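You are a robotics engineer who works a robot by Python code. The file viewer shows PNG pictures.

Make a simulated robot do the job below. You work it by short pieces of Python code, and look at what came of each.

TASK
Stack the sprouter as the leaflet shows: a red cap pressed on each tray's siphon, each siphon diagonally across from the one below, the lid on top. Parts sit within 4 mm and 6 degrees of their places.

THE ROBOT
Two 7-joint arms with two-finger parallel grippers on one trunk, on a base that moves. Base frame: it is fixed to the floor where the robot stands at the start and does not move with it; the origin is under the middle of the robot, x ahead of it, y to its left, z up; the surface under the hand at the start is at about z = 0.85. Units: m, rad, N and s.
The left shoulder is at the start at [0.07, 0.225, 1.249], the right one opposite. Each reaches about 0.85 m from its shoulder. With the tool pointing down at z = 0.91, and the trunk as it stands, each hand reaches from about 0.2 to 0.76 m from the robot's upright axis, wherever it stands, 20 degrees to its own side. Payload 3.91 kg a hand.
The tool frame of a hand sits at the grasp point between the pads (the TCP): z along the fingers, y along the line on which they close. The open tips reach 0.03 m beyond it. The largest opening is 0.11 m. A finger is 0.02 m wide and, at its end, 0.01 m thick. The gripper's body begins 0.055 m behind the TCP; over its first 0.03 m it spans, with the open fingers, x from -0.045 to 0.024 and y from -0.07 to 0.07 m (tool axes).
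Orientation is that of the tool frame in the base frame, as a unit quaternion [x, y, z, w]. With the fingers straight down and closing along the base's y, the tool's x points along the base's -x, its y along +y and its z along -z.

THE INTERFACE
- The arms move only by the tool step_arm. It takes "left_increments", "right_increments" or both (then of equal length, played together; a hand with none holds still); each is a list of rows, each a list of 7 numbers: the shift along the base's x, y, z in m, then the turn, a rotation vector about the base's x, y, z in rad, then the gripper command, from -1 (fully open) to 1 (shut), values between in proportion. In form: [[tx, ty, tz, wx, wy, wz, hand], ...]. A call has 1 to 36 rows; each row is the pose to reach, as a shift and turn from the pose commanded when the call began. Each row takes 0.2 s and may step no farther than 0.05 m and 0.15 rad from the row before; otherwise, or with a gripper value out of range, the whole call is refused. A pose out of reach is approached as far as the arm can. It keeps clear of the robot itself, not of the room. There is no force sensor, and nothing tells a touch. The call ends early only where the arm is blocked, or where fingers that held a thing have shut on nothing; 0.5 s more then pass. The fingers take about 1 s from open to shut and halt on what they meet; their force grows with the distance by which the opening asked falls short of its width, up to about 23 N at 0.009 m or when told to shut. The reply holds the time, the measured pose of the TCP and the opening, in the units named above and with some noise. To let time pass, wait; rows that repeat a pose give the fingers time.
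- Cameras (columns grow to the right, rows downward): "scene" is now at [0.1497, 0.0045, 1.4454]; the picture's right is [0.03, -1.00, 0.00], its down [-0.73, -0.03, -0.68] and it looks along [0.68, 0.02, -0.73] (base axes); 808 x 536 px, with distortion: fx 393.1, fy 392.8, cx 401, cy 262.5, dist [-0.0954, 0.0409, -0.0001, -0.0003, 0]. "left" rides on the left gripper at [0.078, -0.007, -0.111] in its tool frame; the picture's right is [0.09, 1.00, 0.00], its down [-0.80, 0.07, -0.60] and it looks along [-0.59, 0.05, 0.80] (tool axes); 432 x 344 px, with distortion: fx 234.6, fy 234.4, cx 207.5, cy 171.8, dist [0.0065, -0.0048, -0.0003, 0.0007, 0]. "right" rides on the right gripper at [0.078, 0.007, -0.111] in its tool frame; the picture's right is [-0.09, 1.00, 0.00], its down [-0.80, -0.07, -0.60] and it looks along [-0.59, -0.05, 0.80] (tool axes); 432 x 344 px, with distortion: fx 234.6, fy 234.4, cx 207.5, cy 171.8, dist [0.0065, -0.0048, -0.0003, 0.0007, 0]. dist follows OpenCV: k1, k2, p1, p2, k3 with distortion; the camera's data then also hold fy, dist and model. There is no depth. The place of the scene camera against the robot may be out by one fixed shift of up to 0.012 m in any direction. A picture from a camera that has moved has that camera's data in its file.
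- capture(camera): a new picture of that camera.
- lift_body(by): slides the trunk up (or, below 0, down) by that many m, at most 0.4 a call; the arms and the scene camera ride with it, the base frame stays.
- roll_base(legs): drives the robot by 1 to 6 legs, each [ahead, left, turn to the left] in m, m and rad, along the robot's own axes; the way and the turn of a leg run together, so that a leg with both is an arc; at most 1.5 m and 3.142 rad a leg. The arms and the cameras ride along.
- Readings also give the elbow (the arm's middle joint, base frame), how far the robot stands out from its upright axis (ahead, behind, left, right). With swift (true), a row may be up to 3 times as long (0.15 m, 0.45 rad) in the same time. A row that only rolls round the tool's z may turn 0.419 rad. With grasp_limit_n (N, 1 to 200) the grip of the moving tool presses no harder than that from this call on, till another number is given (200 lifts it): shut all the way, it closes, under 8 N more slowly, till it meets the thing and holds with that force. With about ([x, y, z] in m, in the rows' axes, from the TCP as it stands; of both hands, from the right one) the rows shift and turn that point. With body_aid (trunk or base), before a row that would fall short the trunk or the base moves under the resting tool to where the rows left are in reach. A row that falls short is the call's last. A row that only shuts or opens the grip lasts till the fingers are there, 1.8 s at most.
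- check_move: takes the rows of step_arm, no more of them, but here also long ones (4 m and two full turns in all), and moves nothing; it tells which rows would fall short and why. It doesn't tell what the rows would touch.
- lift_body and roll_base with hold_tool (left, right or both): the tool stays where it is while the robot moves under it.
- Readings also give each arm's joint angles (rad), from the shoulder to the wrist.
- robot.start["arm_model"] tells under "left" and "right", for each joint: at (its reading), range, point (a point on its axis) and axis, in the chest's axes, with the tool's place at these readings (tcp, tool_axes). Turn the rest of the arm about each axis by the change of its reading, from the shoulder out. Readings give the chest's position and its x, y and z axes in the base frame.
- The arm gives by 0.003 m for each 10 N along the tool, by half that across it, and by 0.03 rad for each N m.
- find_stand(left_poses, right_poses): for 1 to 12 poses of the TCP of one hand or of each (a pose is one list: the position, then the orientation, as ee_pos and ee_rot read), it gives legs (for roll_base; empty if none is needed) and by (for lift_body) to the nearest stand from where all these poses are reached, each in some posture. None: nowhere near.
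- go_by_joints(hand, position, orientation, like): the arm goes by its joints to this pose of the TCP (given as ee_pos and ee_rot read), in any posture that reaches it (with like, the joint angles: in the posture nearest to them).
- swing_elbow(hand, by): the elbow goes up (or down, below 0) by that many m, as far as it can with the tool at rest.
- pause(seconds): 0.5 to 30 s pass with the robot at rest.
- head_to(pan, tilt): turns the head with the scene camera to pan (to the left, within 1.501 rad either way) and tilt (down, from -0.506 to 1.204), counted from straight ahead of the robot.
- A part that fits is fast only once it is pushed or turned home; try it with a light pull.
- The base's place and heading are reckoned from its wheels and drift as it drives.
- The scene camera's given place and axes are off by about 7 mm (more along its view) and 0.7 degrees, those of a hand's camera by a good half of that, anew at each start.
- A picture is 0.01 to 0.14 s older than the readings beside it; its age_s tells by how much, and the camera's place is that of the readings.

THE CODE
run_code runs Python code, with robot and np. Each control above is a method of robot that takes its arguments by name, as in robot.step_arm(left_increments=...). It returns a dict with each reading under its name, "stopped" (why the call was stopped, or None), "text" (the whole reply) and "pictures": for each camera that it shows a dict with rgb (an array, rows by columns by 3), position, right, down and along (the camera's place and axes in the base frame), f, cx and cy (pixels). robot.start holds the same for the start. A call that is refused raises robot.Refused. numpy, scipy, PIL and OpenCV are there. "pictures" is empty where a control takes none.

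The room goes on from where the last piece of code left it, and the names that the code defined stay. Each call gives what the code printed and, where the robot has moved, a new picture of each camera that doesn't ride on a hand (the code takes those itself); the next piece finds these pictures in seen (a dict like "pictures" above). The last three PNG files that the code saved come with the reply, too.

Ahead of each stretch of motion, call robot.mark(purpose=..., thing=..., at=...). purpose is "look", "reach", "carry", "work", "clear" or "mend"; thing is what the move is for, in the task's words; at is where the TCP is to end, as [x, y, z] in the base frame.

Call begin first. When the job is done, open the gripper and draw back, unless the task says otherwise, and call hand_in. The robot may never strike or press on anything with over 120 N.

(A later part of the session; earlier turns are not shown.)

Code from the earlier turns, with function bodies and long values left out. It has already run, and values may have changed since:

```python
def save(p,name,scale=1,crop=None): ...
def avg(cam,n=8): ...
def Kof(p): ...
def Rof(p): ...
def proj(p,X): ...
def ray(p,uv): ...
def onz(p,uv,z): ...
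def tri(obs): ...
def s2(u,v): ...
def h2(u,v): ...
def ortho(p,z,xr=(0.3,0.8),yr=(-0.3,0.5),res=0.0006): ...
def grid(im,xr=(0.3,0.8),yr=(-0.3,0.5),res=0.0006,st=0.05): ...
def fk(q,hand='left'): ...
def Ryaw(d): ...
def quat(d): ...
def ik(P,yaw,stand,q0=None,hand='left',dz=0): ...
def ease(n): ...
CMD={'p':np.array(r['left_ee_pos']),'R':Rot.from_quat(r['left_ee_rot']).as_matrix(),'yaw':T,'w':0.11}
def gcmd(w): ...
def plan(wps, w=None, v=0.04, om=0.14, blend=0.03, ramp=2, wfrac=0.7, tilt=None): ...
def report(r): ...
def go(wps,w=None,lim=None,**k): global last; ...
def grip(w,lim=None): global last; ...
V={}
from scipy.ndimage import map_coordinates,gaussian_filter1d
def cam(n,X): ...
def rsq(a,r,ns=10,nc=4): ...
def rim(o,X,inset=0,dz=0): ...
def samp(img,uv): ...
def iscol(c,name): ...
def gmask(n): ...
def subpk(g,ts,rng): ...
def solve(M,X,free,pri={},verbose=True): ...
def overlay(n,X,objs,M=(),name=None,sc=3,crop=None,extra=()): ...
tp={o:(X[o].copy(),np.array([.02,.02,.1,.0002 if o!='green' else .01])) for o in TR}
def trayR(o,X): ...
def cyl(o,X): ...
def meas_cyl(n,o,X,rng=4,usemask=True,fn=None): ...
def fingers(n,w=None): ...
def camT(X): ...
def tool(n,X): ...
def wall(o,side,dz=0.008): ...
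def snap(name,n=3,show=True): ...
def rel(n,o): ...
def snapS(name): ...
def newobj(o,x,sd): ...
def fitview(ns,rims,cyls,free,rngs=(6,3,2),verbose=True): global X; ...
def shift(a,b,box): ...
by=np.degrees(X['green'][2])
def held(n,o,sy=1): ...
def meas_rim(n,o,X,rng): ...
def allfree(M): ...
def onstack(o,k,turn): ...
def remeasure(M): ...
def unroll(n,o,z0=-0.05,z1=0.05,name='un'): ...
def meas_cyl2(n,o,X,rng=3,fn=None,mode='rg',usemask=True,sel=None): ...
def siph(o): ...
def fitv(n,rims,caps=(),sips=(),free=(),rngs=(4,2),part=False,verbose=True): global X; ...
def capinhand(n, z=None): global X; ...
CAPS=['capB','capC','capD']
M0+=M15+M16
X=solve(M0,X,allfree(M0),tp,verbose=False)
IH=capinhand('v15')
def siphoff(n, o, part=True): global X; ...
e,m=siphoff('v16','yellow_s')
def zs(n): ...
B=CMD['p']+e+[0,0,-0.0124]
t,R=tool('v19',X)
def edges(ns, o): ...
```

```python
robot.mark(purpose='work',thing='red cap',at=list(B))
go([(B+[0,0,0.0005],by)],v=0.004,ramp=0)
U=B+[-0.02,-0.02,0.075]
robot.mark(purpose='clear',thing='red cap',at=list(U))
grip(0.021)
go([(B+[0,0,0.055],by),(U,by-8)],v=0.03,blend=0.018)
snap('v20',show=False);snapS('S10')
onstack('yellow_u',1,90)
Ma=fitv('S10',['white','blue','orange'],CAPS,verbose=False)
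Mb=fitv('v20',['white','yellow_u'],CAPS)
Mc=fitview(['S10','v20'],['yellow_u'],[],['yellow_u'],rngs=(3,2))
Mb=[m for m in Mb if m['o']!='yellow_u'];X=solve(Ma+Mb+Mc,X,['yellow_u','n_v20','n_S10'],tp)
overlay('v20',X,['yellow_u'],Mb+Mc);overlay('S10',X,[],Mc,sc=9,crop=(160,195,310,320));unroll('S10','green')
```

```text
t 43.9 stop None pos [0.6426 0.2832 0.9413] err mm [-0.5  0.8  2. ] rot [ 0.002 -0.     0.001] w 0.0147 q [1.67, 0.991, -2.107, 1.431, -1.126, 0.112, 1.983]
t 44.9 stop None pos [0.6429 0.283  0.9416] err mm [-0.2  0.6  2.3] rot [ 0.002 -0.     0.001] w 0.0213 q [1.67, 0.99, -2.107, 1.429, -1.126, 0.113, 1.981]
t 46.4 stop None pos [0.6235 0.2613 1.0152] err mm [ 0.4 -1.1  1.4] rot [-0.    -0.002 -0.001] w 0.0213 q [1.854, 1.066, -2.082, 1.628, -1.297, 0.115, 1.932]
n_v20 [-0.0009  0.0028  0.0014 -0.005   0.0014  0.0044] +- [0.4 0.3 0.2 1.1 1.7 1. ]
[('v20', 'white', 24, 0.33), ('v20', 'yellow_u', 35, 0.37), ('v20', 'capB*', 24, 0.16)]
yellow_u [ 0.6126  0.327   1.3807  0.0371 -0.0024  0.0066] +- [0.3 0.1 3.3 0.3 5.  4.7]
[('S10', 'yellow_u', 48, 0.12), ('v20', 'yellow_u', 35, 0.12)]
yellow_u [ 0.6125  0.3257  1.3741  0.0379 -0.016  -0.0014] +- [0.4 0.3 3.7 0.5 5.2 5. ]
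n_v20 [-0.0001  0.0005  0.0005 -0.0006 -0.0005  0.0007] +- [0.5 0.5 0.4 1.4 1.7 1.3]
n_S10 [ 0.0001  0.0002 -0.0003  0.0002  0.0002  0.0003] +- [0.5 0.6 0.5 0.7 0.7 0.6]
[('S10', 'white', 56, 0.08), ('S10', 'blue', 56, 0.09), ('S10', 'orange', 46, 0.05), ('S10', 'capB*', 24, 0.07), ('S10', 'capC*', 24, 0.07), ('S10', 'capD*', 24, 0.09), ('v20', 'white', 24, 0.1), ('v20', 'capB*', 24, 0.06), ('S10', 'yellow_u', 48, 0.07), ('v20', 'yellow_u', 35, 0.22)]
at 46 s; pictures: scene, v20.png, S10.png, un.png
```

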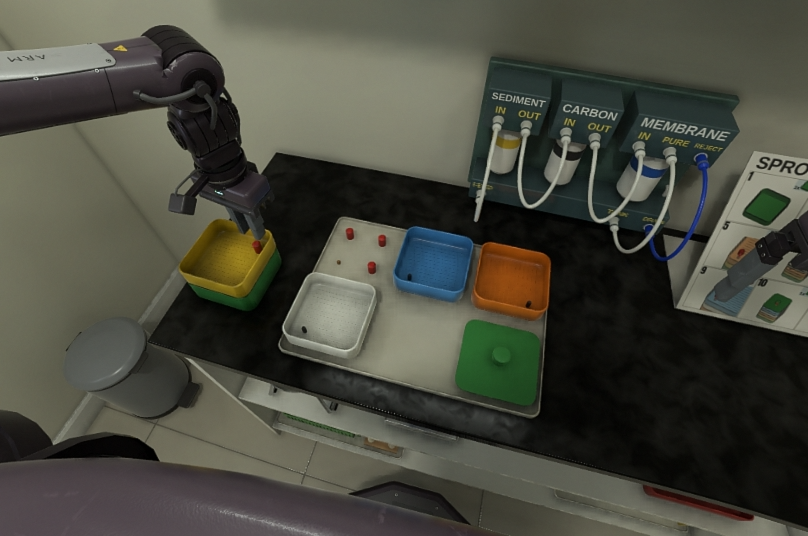

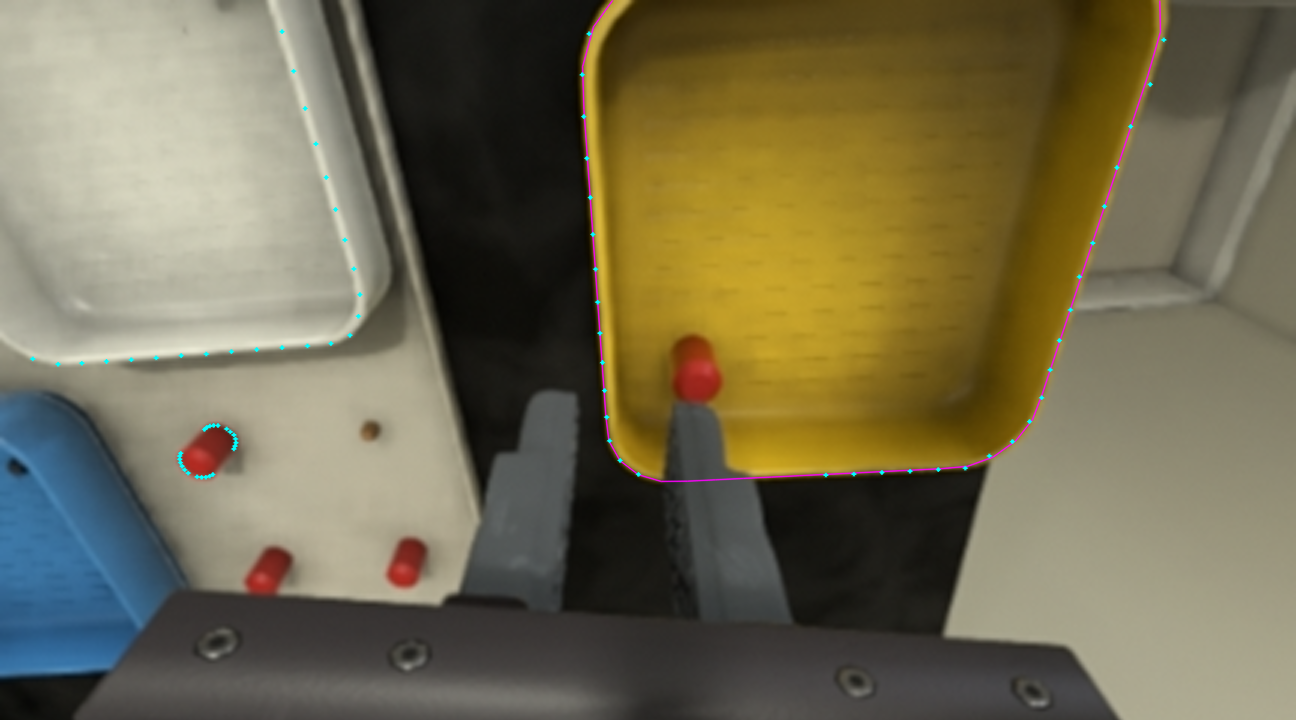

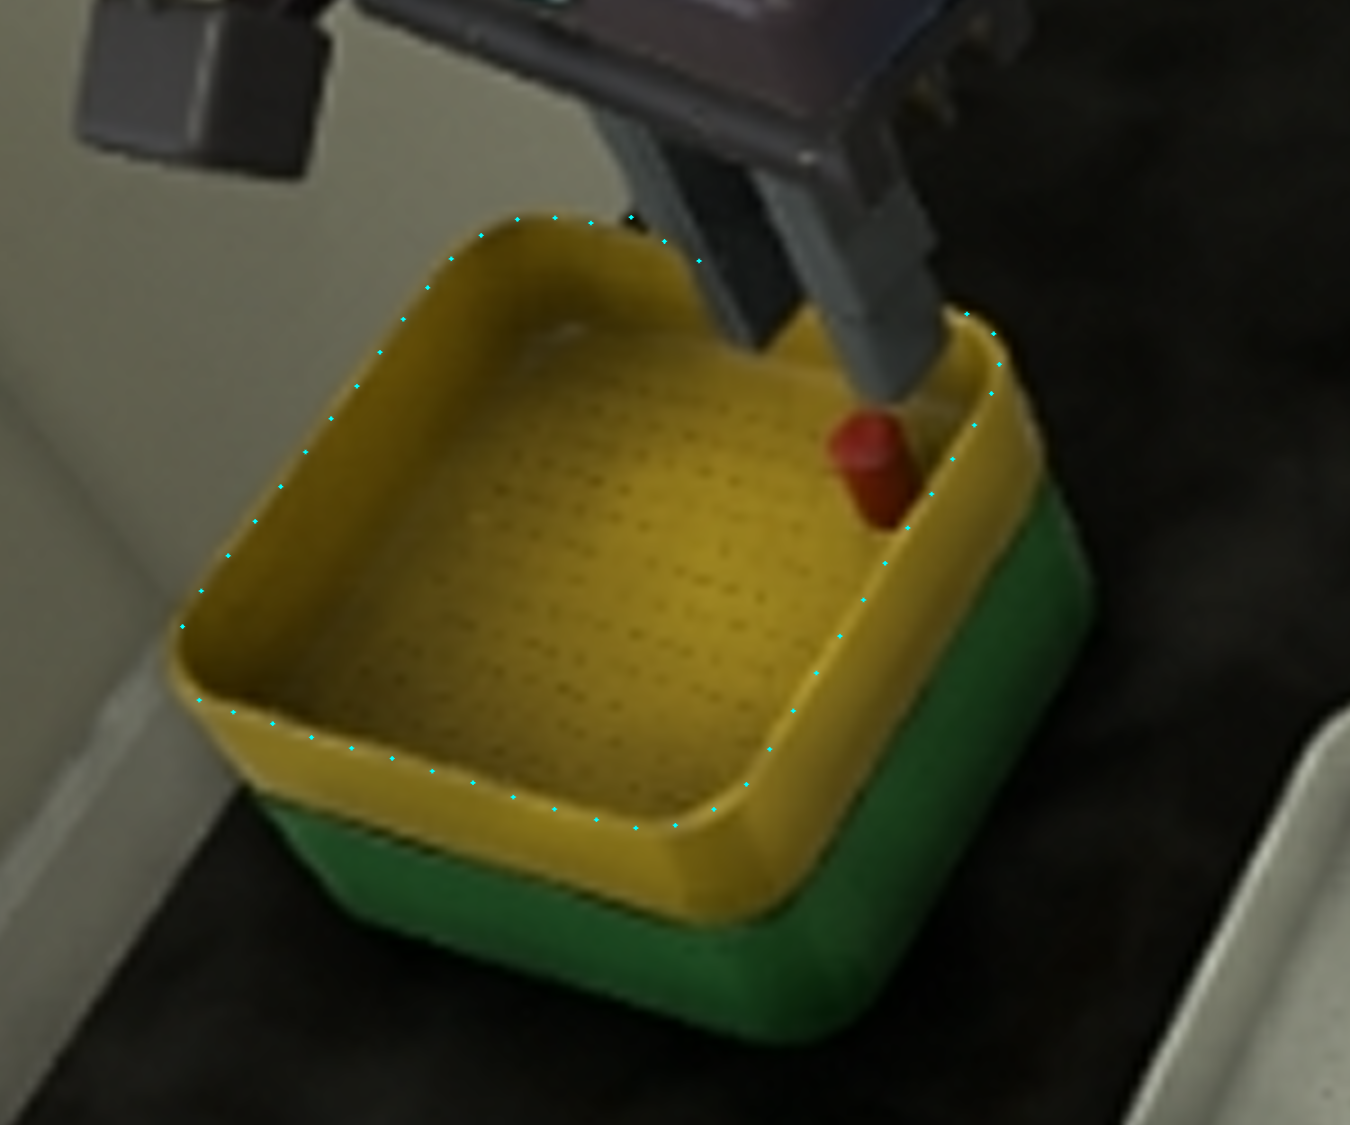

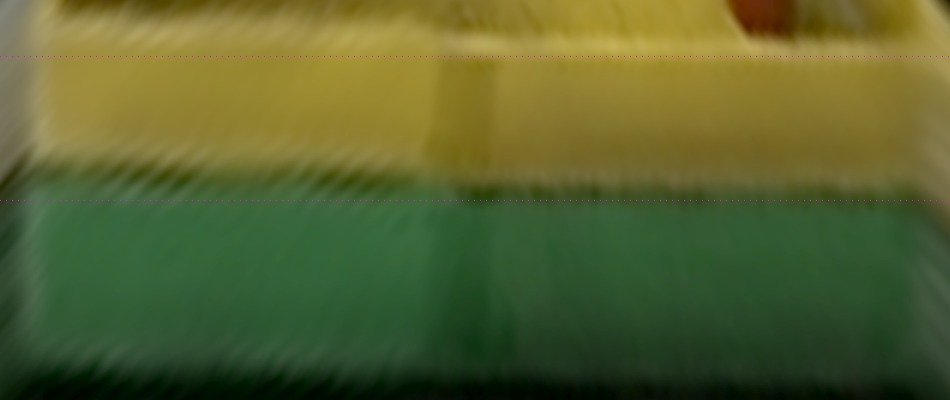

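```python
M0+=Ma+Mb+Mc
off=np.array([-0.0015,0.002,0.004])
G=wall('orange',(-1,0),0.003)-off;gy=np.degrees(X['orange'][2])-90;print(G,gy)
robot.mark(purpose='reach',thing='orange tray',at=list(G))
go([(G+[0,0.03,0.10],gy+3),(G+[0,0,0.045],gy)],w=0.03,v=0.04,blend=0.04)
snap('v21',show=False)
Mb=fitv('v21',['orange','blue'],[],[],rngs=(6,3,2))
t,R=tool('v21',X);print(t-CMD['p'],rel('v21','orange'))
overlay('v21',X,['orange','blue'],Mb)
```

```text
[ 0.577  -0.1866  0.8997] -99.24692863661126
t 50.3 stop None pos [ 0.579  -0.1848  0.9466] err mm [2.  1.8 1.9] rot [-0.001  0.002  0.003] w 0.0302 q [1.623, -0.192, -2.098, 1.061, -1.112, 0.295, 1.3]
n_v21 [-0.0029  0.0017  0.001  -0.0007  0.0018 -0.0003] +- [0.4 0.3 0.3 1.7 1.8 1.4]
[('v21', 'orange', 38, 0.12), ('v21', 'blue', 11, 0.03)]
[-0.0018  0.0035  0.0037] (array([-0.0017,  0.0656,  0.0476]), array([[-0.0045,  1.    , -0.0003],
       [ 1.    ,  0.0045, -0.0013],
       [-0.0013, -0.0003, -1.    ]]))
at 50 s; pictures: scene, v21.png
```

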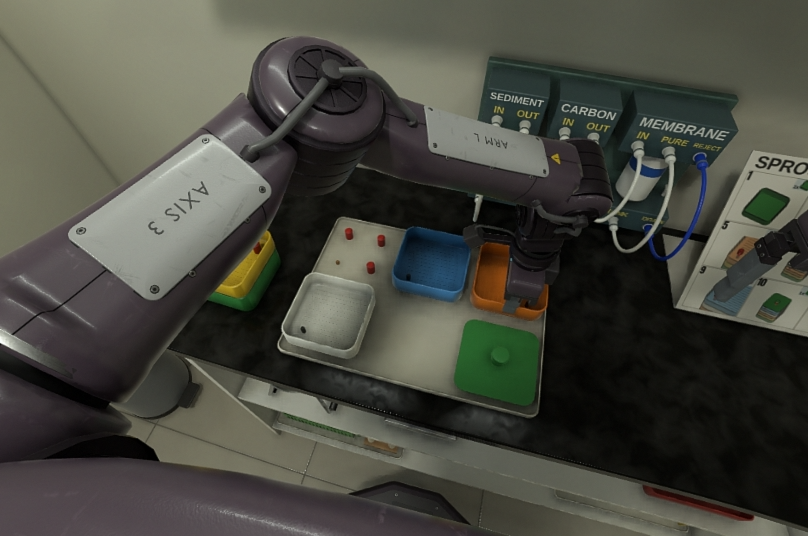

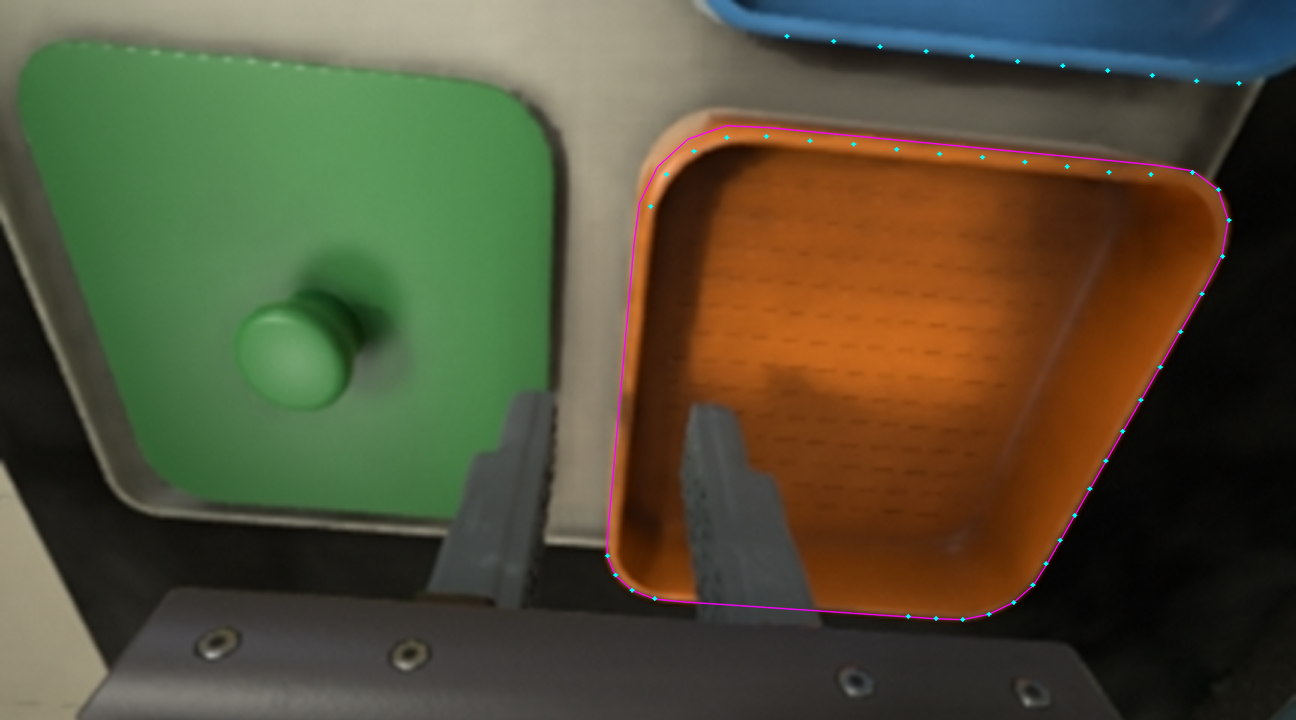

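```python
M0+=Mb
G=CMD['p']+wall('orange',(-1,0),0.003)-t
robot.mark(purpose='reach',thing='orange tray',at=list(G))
go([(G,gy)],w=0.022,v=0.02,ramp=1)
grip(0,lim=200)
snap('v22')
Mb=fitv('v22',['orange','blue'],rngs=(5,2));print(rel('v22','orange'))
robot.mark(purpose='carry',thing='orange tray',at=[0.624,0.39,0.975])
go([(G+[0,0,0.012],gy),(G+[-0.003,0,0.03],gy),(G+[-0.025,0.004,0.07],gy)],v=0.014,ramp=4)
snap('v23')
```

```text
t 51.5 stop None pos [ 0.5774 -0.1868  0.9007] err mm [0.1 1.4 0.7] rot [0.002 0.001 0.003] w 0.0225 q [1.52, -0.239, -2.152, 0.949, -1.061, 0.274, 1.265]
t 52.3 stop None pos [ 0.5762 -0.1867  0.9012] err mm [-1.1  1.5  1.2] rot [0.002 0.001 0.006] w 0.0024 q [1.52, -0.241, -2.152, 0.949, -1.063, 0.274, 1.265]
n_v22 [ 0.0002  0.0013  0.002  -0.0003 -0.0011 -0.    ] +- [0.6 0.3 0.6 1.9 1.9 1.6]
[('v22', 'orange', 18, 0.14), ('v22', 'blue', 8, 0.09)]
(array([0.    , 0.064 , 0.0029]), array([[-0.0039,  1.    ,  0.0011],
       [ 1.    ,  0.0039,  0.0013],
       [ 0.0013,  0.0012, -1.    ]]))
t 54.6 stop None pos [ 0.5524 -0.1827  0.9706] err mm [0.1 1.5 0.6] rot [0.    0.003 0.006] w 0.0024 q [1.665, -0.133, -2.009, 1.215, -1.175, 0.239, 1.365]
at 55 s; pictures: scene, v22.png, v23.png
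```

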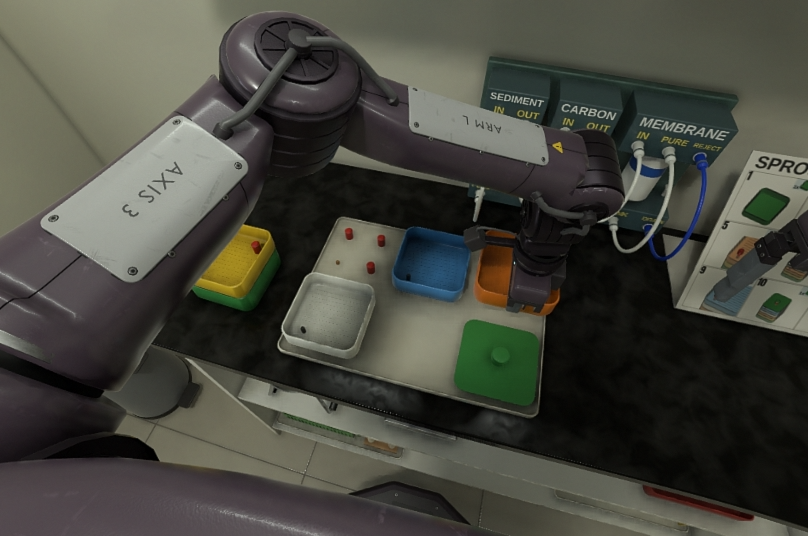

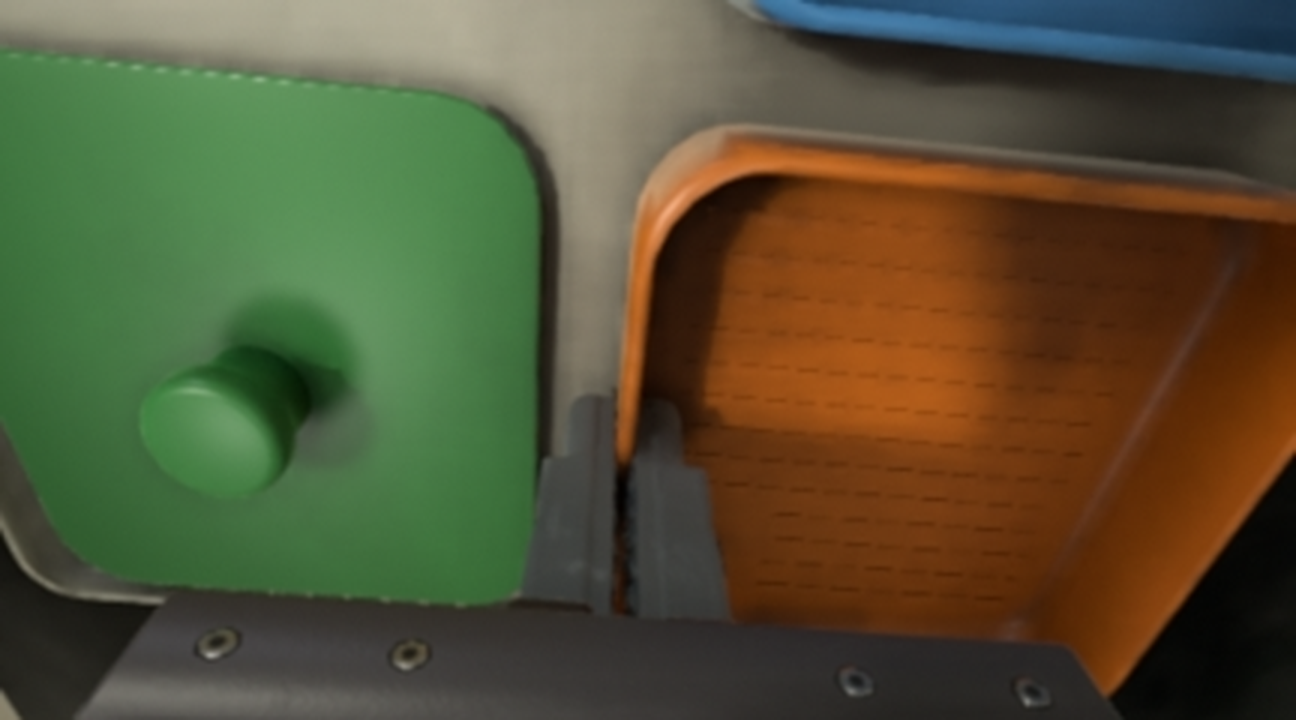

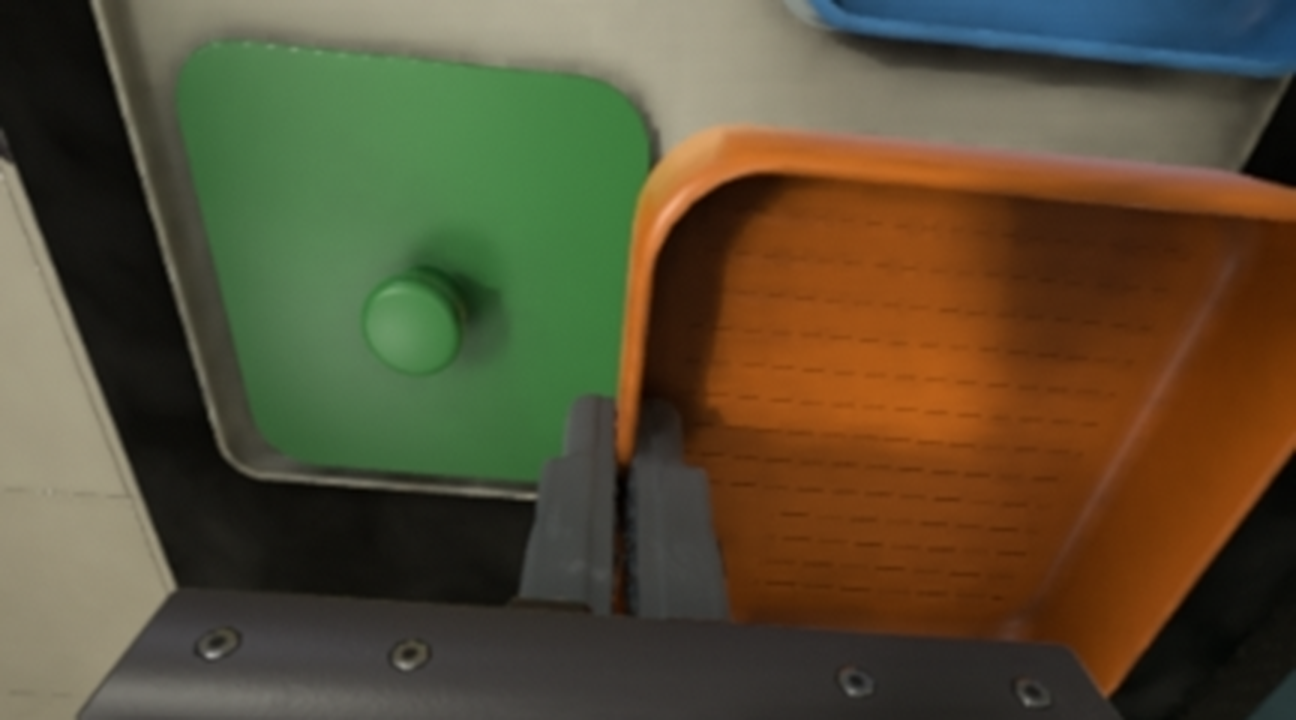

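```python
PITCH=0.0365
def stackpose(k,side,dz):
    return wall('green',side,PITCH*k+dz)
Pp=stackpose(2,(0,1),0.02)+[0.002,0,0];print(Pp)
go([([0.555,0.0,1.005],gy-25),(Pp+[-0.008,-0.035,0.012],by-175),(Pp,by-180)],v=0.03,om=0.12,ramp=3,blend=0.08)
snap('v24',show=False);snapS('S11')
def hover_fit(nv,ns,o,turn,sy,below,others):
    global X
    t,R=tool(nv,X);c=t+R@[0,sy*0.0648,0.003]
    newobj(o,[c[0],c[1],np.radians(by+turn),c[2]-X['zr'][0],0,0],[.005,.005,.02,.005,.01,.01])
    Ma=fitv(ns,others,CAPS,verbose=False)
    Mc=fitview([ns,nv],[o],[],[o],rngs=(5,3,2),verbose=False)
    Mm=Ma+Mc+[held(nv,o,sy)]+[m for m in [meas_rim(nv,q,X,4) for q in others]+[meas_cyl2(nv,q,X) for q in CAPS] if m]
    X=solve(Mm,X,[o,'n_'+nv,'n_'+ns],tp)
    print('below',X[below],'green',X['green']);print(rel(nv,o)[0],tool(nv,X)[0]-CMD['p'])
    overlay(nv,X,[o],Mm,extra=[rim('green',X,0,-0.044)[0],rim(below,X)[0]]);overlay(ns,X,[below],Mm,sc=8,crop=(130,160,300,320))
    return Mm
Mm=hover_fit('v24','S11','orange_h',-90,1,'yellow_u',['white','blue'])
```

```text
[0.6257 0.3913 0.9945]
t 59.7 stop None pos [0.6252 0.3929 0.9944] err mm [-0.5  1.6 -0.1] rot [0.002 0.004 0.005] w 0.0024 q [1.909, 1.189, -2.253, 1.381, -1.234, 0.187, -1.424]
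orange_h [ 0.6138  0.3294 -1.7533  0.091  -0.0064  0.0003] +- [0.4 0.5 5.6 0.5 4.5 4.6]
n_v24 [ 0.0001 -0.0003  0.0016 -0.0015  0.0017 -0.001 ] +- [0.6 0.7 0.7 1.9 1.7 1.9]
n_S11 [ 0.0001  0.0002 -0.0003 -0.      0.0002  0.001 ] +- [0.5 0.6 0.5 0.8 0.8 0.8]
[('S11', 'white', 56, 0.09), ('S11', 'blue', 56, 0.14), ('S11', 'capB*', 24, 0.09), ('S11', 'capC*', 24, 0.09), ('S11', 'capD*', 24, 0.09), ('S11', 'orange_h', 51, 0.09), ('v24', 'orange_h', 15, 0.08), ('v24', 'held', 2, 0.21), ('v24', 'white', 5, 0.11)]
below [ 0.6125  0.3257  1.3741  0.0379 -0.016  -0.0014] green [ 0.6117  0.3275 -0.1854  0.0011]
[-0.0003  0.0653  0.0052] [0.0001 0.0023 0.002 ]
at 60 s; pictures: scene, v24.png, S11.png
```

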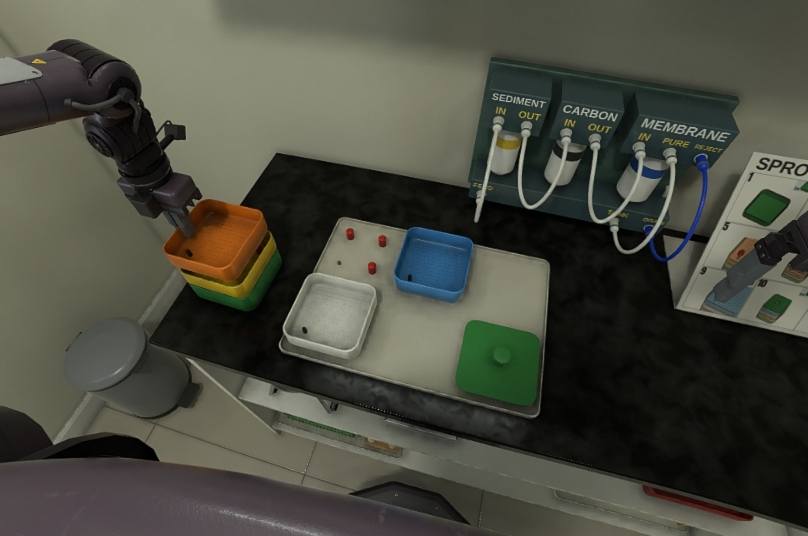

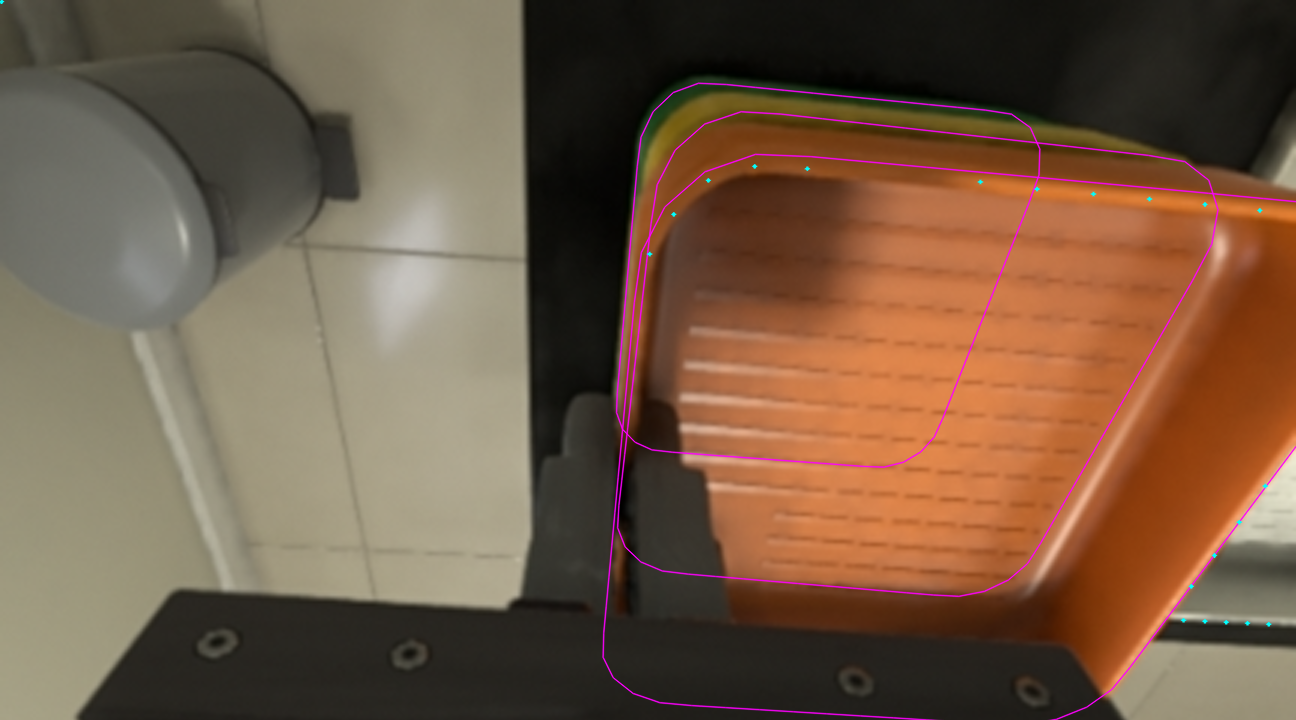

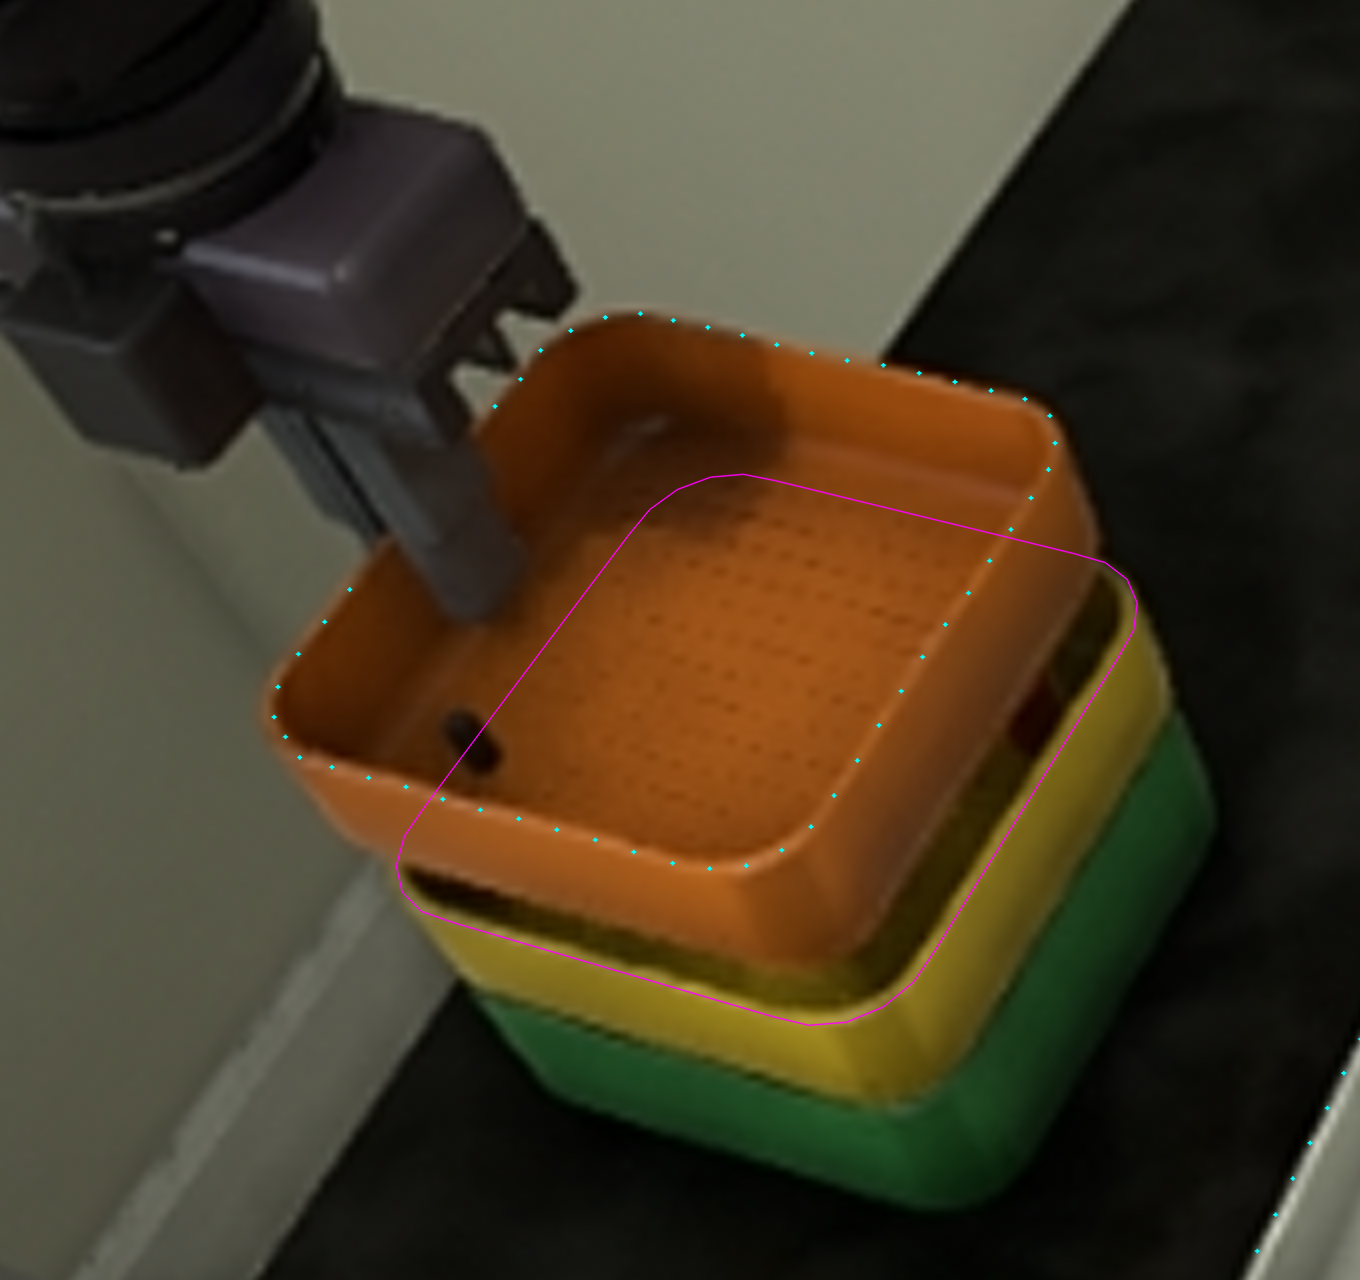

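```python
def meas_sil(n,o,dz,X,rng=3,side=None,col=None):
    # lower outline of the camera-facing wall
    p=cam(n,X);P,N=rim(o,X,0,dz);d=p['position']-P;d/=np.linalg.norm(d,axis=1,keepdims=True);fc=(N*d).sum(1)
    uv=proj(p,P);tg=proj(p,P+np.cross([0,0,1],N)*1e-3)-uv;tg/=np.linalg.norm(tg,axis=1,keepdims=True);nn=np.c_[tg[:,1],-tg[:,0]]
    nn*=np.sign(((proj(p,P+N*1e-3)-uv)*nn).sum(1))[:,None];ts=np.arange(-rng-4,rng+4.01,.25);out=[];img=p['rgb'].astype(float)
    for i in np.where(fc>0.03)[0]:
        if not(4<uv[i,0]<img.shape[1]-5 and 4<uv[i,1]<img.shape[0]-5): continue
        pr=samp(img,uv[i]+ts[None,:,None]*nn[i]+np.array([-1,0,1])[:,None,None]*tg[i]).mean(0)
        dg=gaussian_filter1d(pr,2,axis=0,order=1)*4
        g=-(dg[:,1]-dg[:,0]) if o.startswith('green') else np.linalg.norm(dg,axis=1)*np.roll(iscol(pr,o),7)
        t,s=subpk(g,ts,rng)
        if t is None or s<3: continue
        out.append((i,uv[i]+t*nn[i],nn[i]))
    if not out: return None
    idx=np.array([a[0] for a in out]);U=np.array([a[1] for a in out]);Nn=np.array([a[2] for a in out])
    return {'n':n,'o':o+'_sil','U':U,'f':lambda X,p:((proj(p,rim(o,X,X['silin'][0],dz)[0][idx])-U)*Nn).sum(1)}
newobj('silin',[0.0003],[0.001])
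Ms=[meas_sil(n,'green',-0.043,X) for n in['v10','v24','v13','L0']]
for m in Ms: print(m['n'],m['f'](X,cam(m['n'],X)).round(1))
M0+=Mm+Ms[:3]+Mb
X=solve(M0,X,allfree(M0),tp,verbose=False)
for k in ['cL','cS','shape','zr','silin','green','yellow_s','yellow_u','orange_h','n_v24','n_v10']: print(k,X[k])
print(rel('v24','orange_h')[0],rel('v22','orange')[0],tool('v24',X)[0]-CMD['p'])
for m in Ms: print(m['n'],m['f'](X,cam(m['n'],X)).round(1))
overlay('v24',X,[],Ms,extra=[rim('green',X,0,-0.043)[0],rim('yellow_u',X)[0],rim('yellow_u',X,0,-0.033)[0],rim('orange_h',X,0,-0.033)[0]],sc=6,crop=(195,10,432,110))
```

```text
v10 [ 0.1  0.   0.2  0.2  0.1 -0.1  0.4  0.3  0.3 -0.1  0.2  0.2 -0.6  0. ]
v24 [-1.7 -2.1 -2.3 -2.2 -2.3 -2.5 -2.4 -2.2 -2.2 -2.7 -2.3 -2.5 -1.9 -0.9]
v13 [-0.2 -0.4 -0.1 -0.4 -0.4 -0.2 -0.5 -0.3 -0.5 -0.5 -0.7]
L0 [-0.3 -0.2 -0.3 -0.4 -0.1  0.  -0.4 -0.2 -0.2 -0.3 -0.5 -0.1 -0.1 -0.3 -0.3]
cL [ 0.0013 -0.0007 -0.0074  0.0049 -0.0062  0.0026]
cS [-0.0027  0.0047  0.0068 -0.001   0.0064  0.0004]
shape [0.0666 0.0207]
zr [0.8997]
silin [-0.0003]
green [ 0.6124  0.3276 -0.1855  0.0007]
yellow_s [ 0.612   0.3268  1.3812  0.0381 -0.0136  0.0068]
yellow_u [ 0.6127  0.3257  1.3752  0.038  -0.0157 -0.0015]
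orange_h [ 0.6137  0.3293 -1.7516  0.0913 -0.0053 -0.0006]
n_v24 [-0.0002 -0.0005  0.001  -0.0004  0.0021  0.0006]
n_v10 [ 0.0007 -0.0002  0.001  -0.0007  0.0002 -0.0001]
[-0.0002  0.0652  0.0051] [-0.0001  0.0645  0.0035] [-0.0002  0.0021  0.0015]
v10 [-0.1 -0.2  0.   0.  -0.  -0.2  0.3  0.2  0.2 -0.1  0.1  0.2 -0.4  0.3]
v24 [ 0.4  0.  -0.2 -0.1 -0.2 -0.3 -0.2  0.1  0.1 -0.3  0.1 -0.3 -0.1  0.3]
v13 [ 0.1 -0.   0.3 -0.  -0.   0.2 -0.1  0.1 -0.1 -0.1 -0.3]
L0 [-0.   0.  -0.1 -0.2  0.1  0.3 -0.2  0.   0.  -0.1 -0.2  0.2  0.1 -0.1 -0.1]
at 60 s; pictures: v24.png
```

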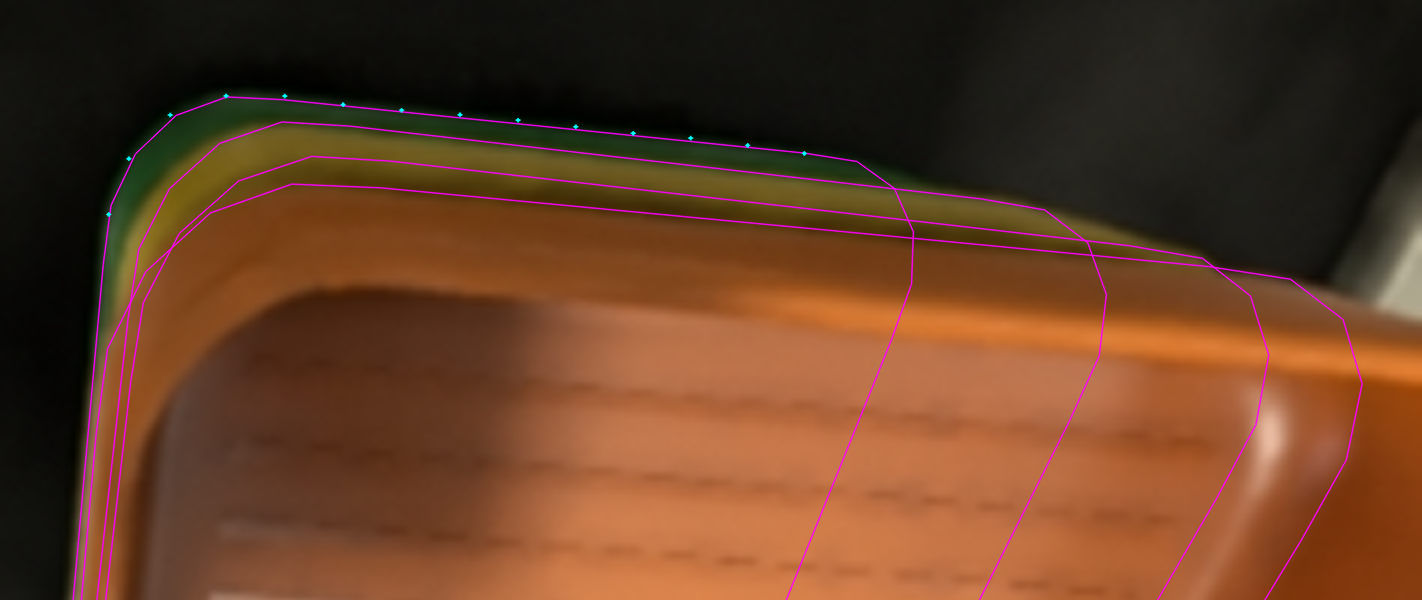

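```python
Pq=CMD['p']+[-0.0013,-0.0023,0];Pq[2]=0.9735
robot.mark(purpose='carry',thing='orange tray',at=list(Pq))
go([(Pq+[0,0,0.012],by-180.4),(Pq,by-180.4)],v=0.006,ramp=1,blend=0.003)
snap('v25',show=False);snapS('S12');print(zs('v24'),zs('v25'))
Mm=hover_fit('v25','S12','orange_t',-90,1,'yellow_u',['white','blue'])
overlay('v25',X,[],sc=6,crop=(195,10,432,110));overlay('S12',X,[],sc=8,crop=(130,160,300,320));unroll('S12','green',z1=0.09)
```

```text
t 61.0 stop None pos [0.6258 0.3912 0.9777] err mm [1.4 2.2 4.2] rot [-0.004  0.002  0.008] w 0.0024 q [1.829, 1.189, -2.199, 1.365, -1.204, 0.175, -1.436]
cmd z 0.9945 read 0.9944 cam 0.9946 cmd z 0.9735 read 0.9777 cam 0.9788
orange_t [ 0.6142  0.3283 -1.7613  0.0727 -0.0092 -0.0055] +- [0.4 0.4 5.9 0.4 4.7 4.3]
n_v25 [ 0.0006  0.0012 -0.0009  0.0017 -0.0008 -0.0008] +- [0.7 0.7 0.7 1.8 1.7 1.8]
n_S12 [ 0.0002  0.0002 -0.0004  0.      0.0002  0.0011] +- [0.5 0.6 0.5 0.8 0.8 0.8]
[('S12', 'white', 56, 0.08), ('S12', 'blue', 56, 0.14), ('S12', 'capB*', 24, 0.05), ('S12', 'capC*', 24, 0.09), ('S12', 'capD*', 24, 0.05), ('S12', 'orange_t', 52, 0.16), ('v25', 'orange_t', 8, 0.13), ('v25', 'held', 2, 0.56), ('v25', 'white', 9, 0.34)]
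below [ 0.6127  0.3257  1.3752  0.038  -0.0157 -0.0015] green [ 0.6124  0.3276 -0.1855  0.0007]
[0.0033 0.0662 0.0059] [-0.0009  0.0049  0.0046]
at 61 s; pictures: scene, v25.png, S12.png, un.png
```

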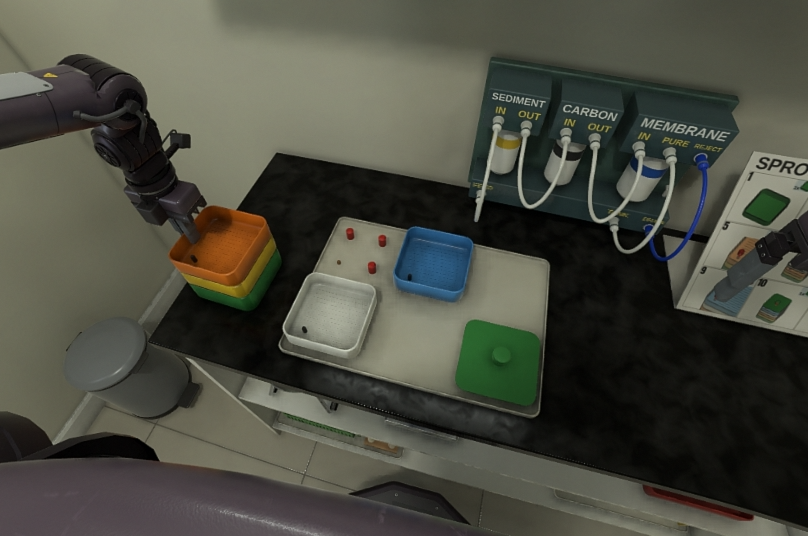

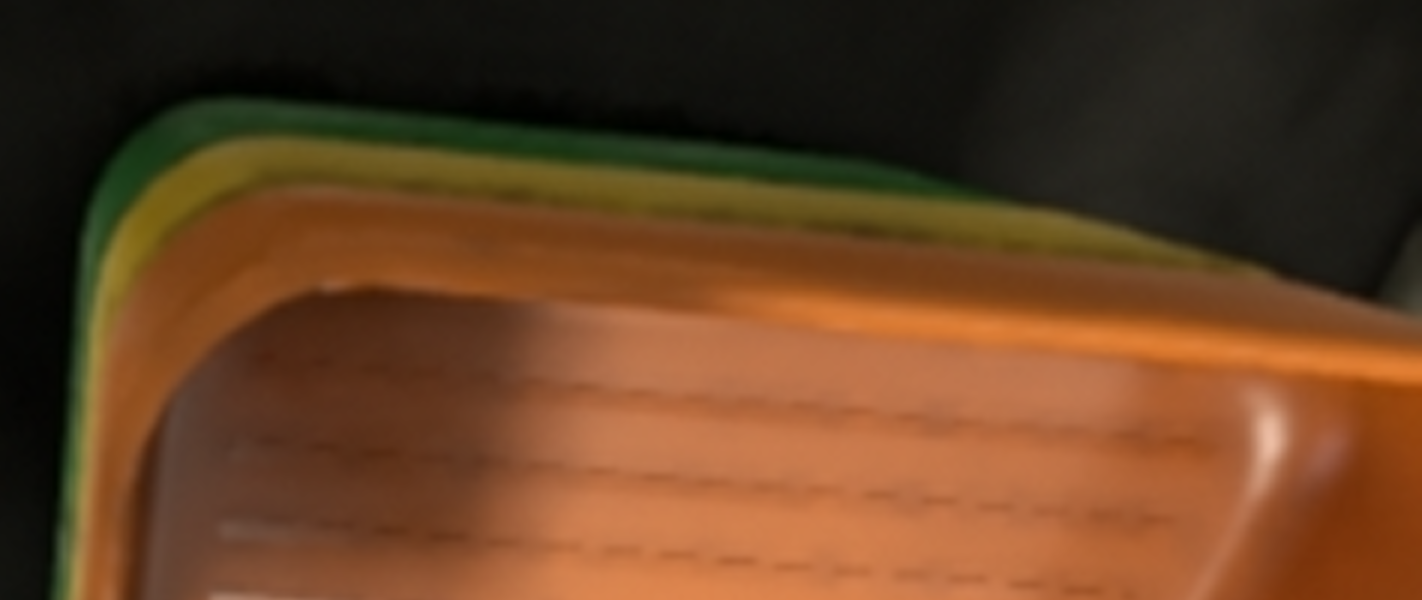

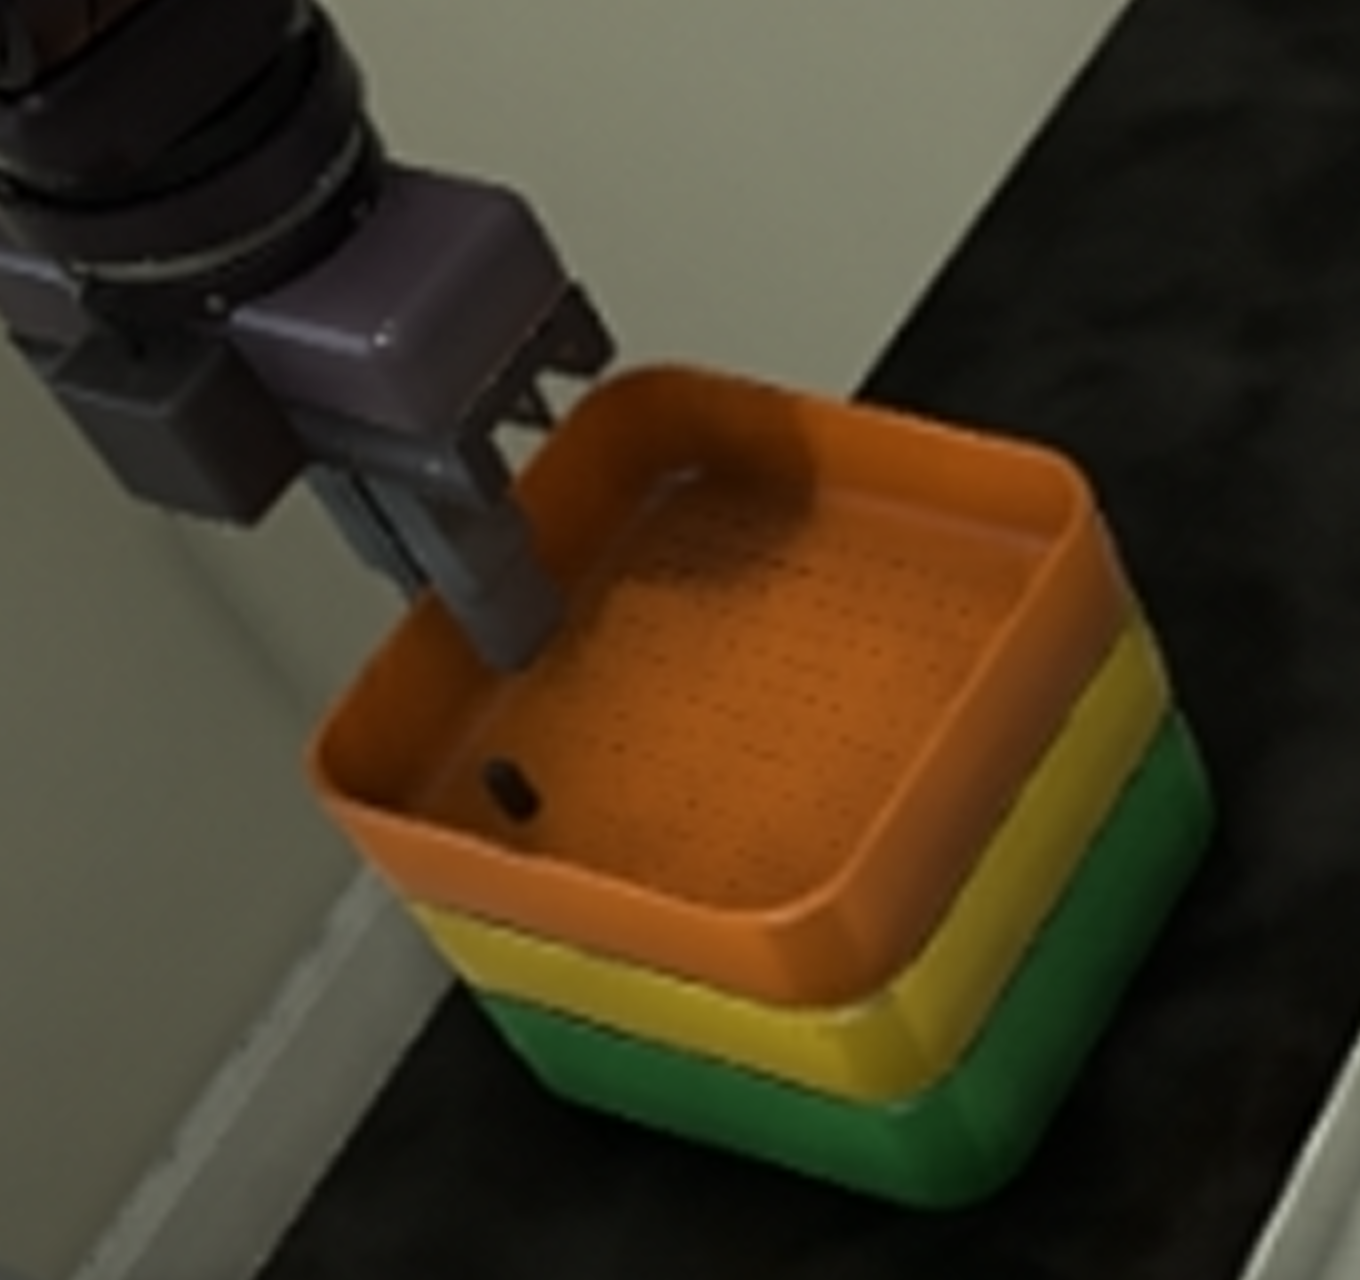

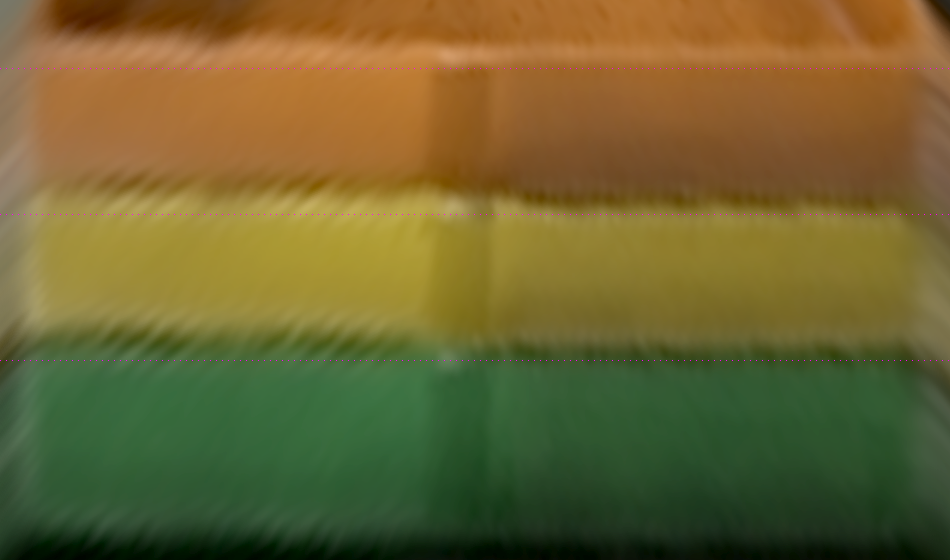

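```python
yy=by-180
U=Pq+[-0.005,-0.035,0.075]
robot.mark(purpose='clear',thing='orange tray',at=list(U))
grip(0.03)
go([(Pq+[0,0,0.06],yy),(U,yy)],v=0.03,blend=0.02)
snap('v26',show=False);snapS('S13')
def stack_fit(nv,ns,o,k,turn,others,sip=True):
    global X
    onstack(o,k,turn)
    Ma=fitv(ns,others,CAPS,verbose=False) if (others or CAPS) else []
    for rng in(6,3,2):
        Mm=Ma+[m for m in [meas_rim(n,o,X,rng if n==nv else min(rng,3)) for n in(nv,ns)]+[meas_rim(nv,q,X,rng) for q in others]+([meas_cyl2(n,o,X,rng if n==nv else 2,mode='dark') for n in(nv,ns)] if sip else []) if m]
        X=solve(Mm,X,[o,'n_'+nv,'n_'+ns],tp,verbose=rng==2)
    overlay(nv,X,[o],Mm);overlay(ns,X,[],Mm,sc=7,crop=(110,140,300,320));unroll(ns,'green',z1=0.02+k*PITCH)
    return Mm
Mm=stack_fit('v26','S13','orange_s',2,-90,['white','blue'])
```

```text
t 62.6 stop None pos [0.624  0.3905 0.9753] err mm [-0.4  1.5  1.8] rot [-0.004  0.002  0.002] w 0.0296 q [1.826, 1.19, -2.201, 1.375, -1.199, 0.168, -1.431]
t 64.2 stop None pos [0.6198 0.3533 1.0494] err mm [ 0.4 -0.7  0.9] rot [-0.002  0.002  0.001] w 0.0296 q [1.969, 1.216, -2.108, 1.517, -1.415, 0.143, -1.337]
orange_s [ 0.6117  0.3261 -1.766   0.0762 -0.0046  0.0042] +- [0.3 0.3 3.7 0.3 4.7 4.5]
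n_v26 [ 0.0002 -0.0021 -0.0013 -0.002  -0.0015  0.0007] +- [0.5 0.5 0.5 1.6 1.6 1.4]
n_S13 [-0.     -0.     -0.0001  0.0002  0.0002  0.0011] +- [0.5 0.6 0.5 0.8 0.8 0.8]
[('S13', 'white', 56, 0.09), ('S13', 'blue', 56, 0.14), ('S13', 'capB*', 24, 0.04), ('S13', 'capC*', 24, 0.07), ('S13', 'capD*', 24, 0.07), ('v26', 'orange_s', 34, 0.11), ('S13', 'orange_s', 52, 0.14), ('v26', 'white', 38, 0.08), ('S13', 'orange_s*', 24, 0.23)]
at 64 s; pictures: scene, v26.png, S13.png, un.png
```

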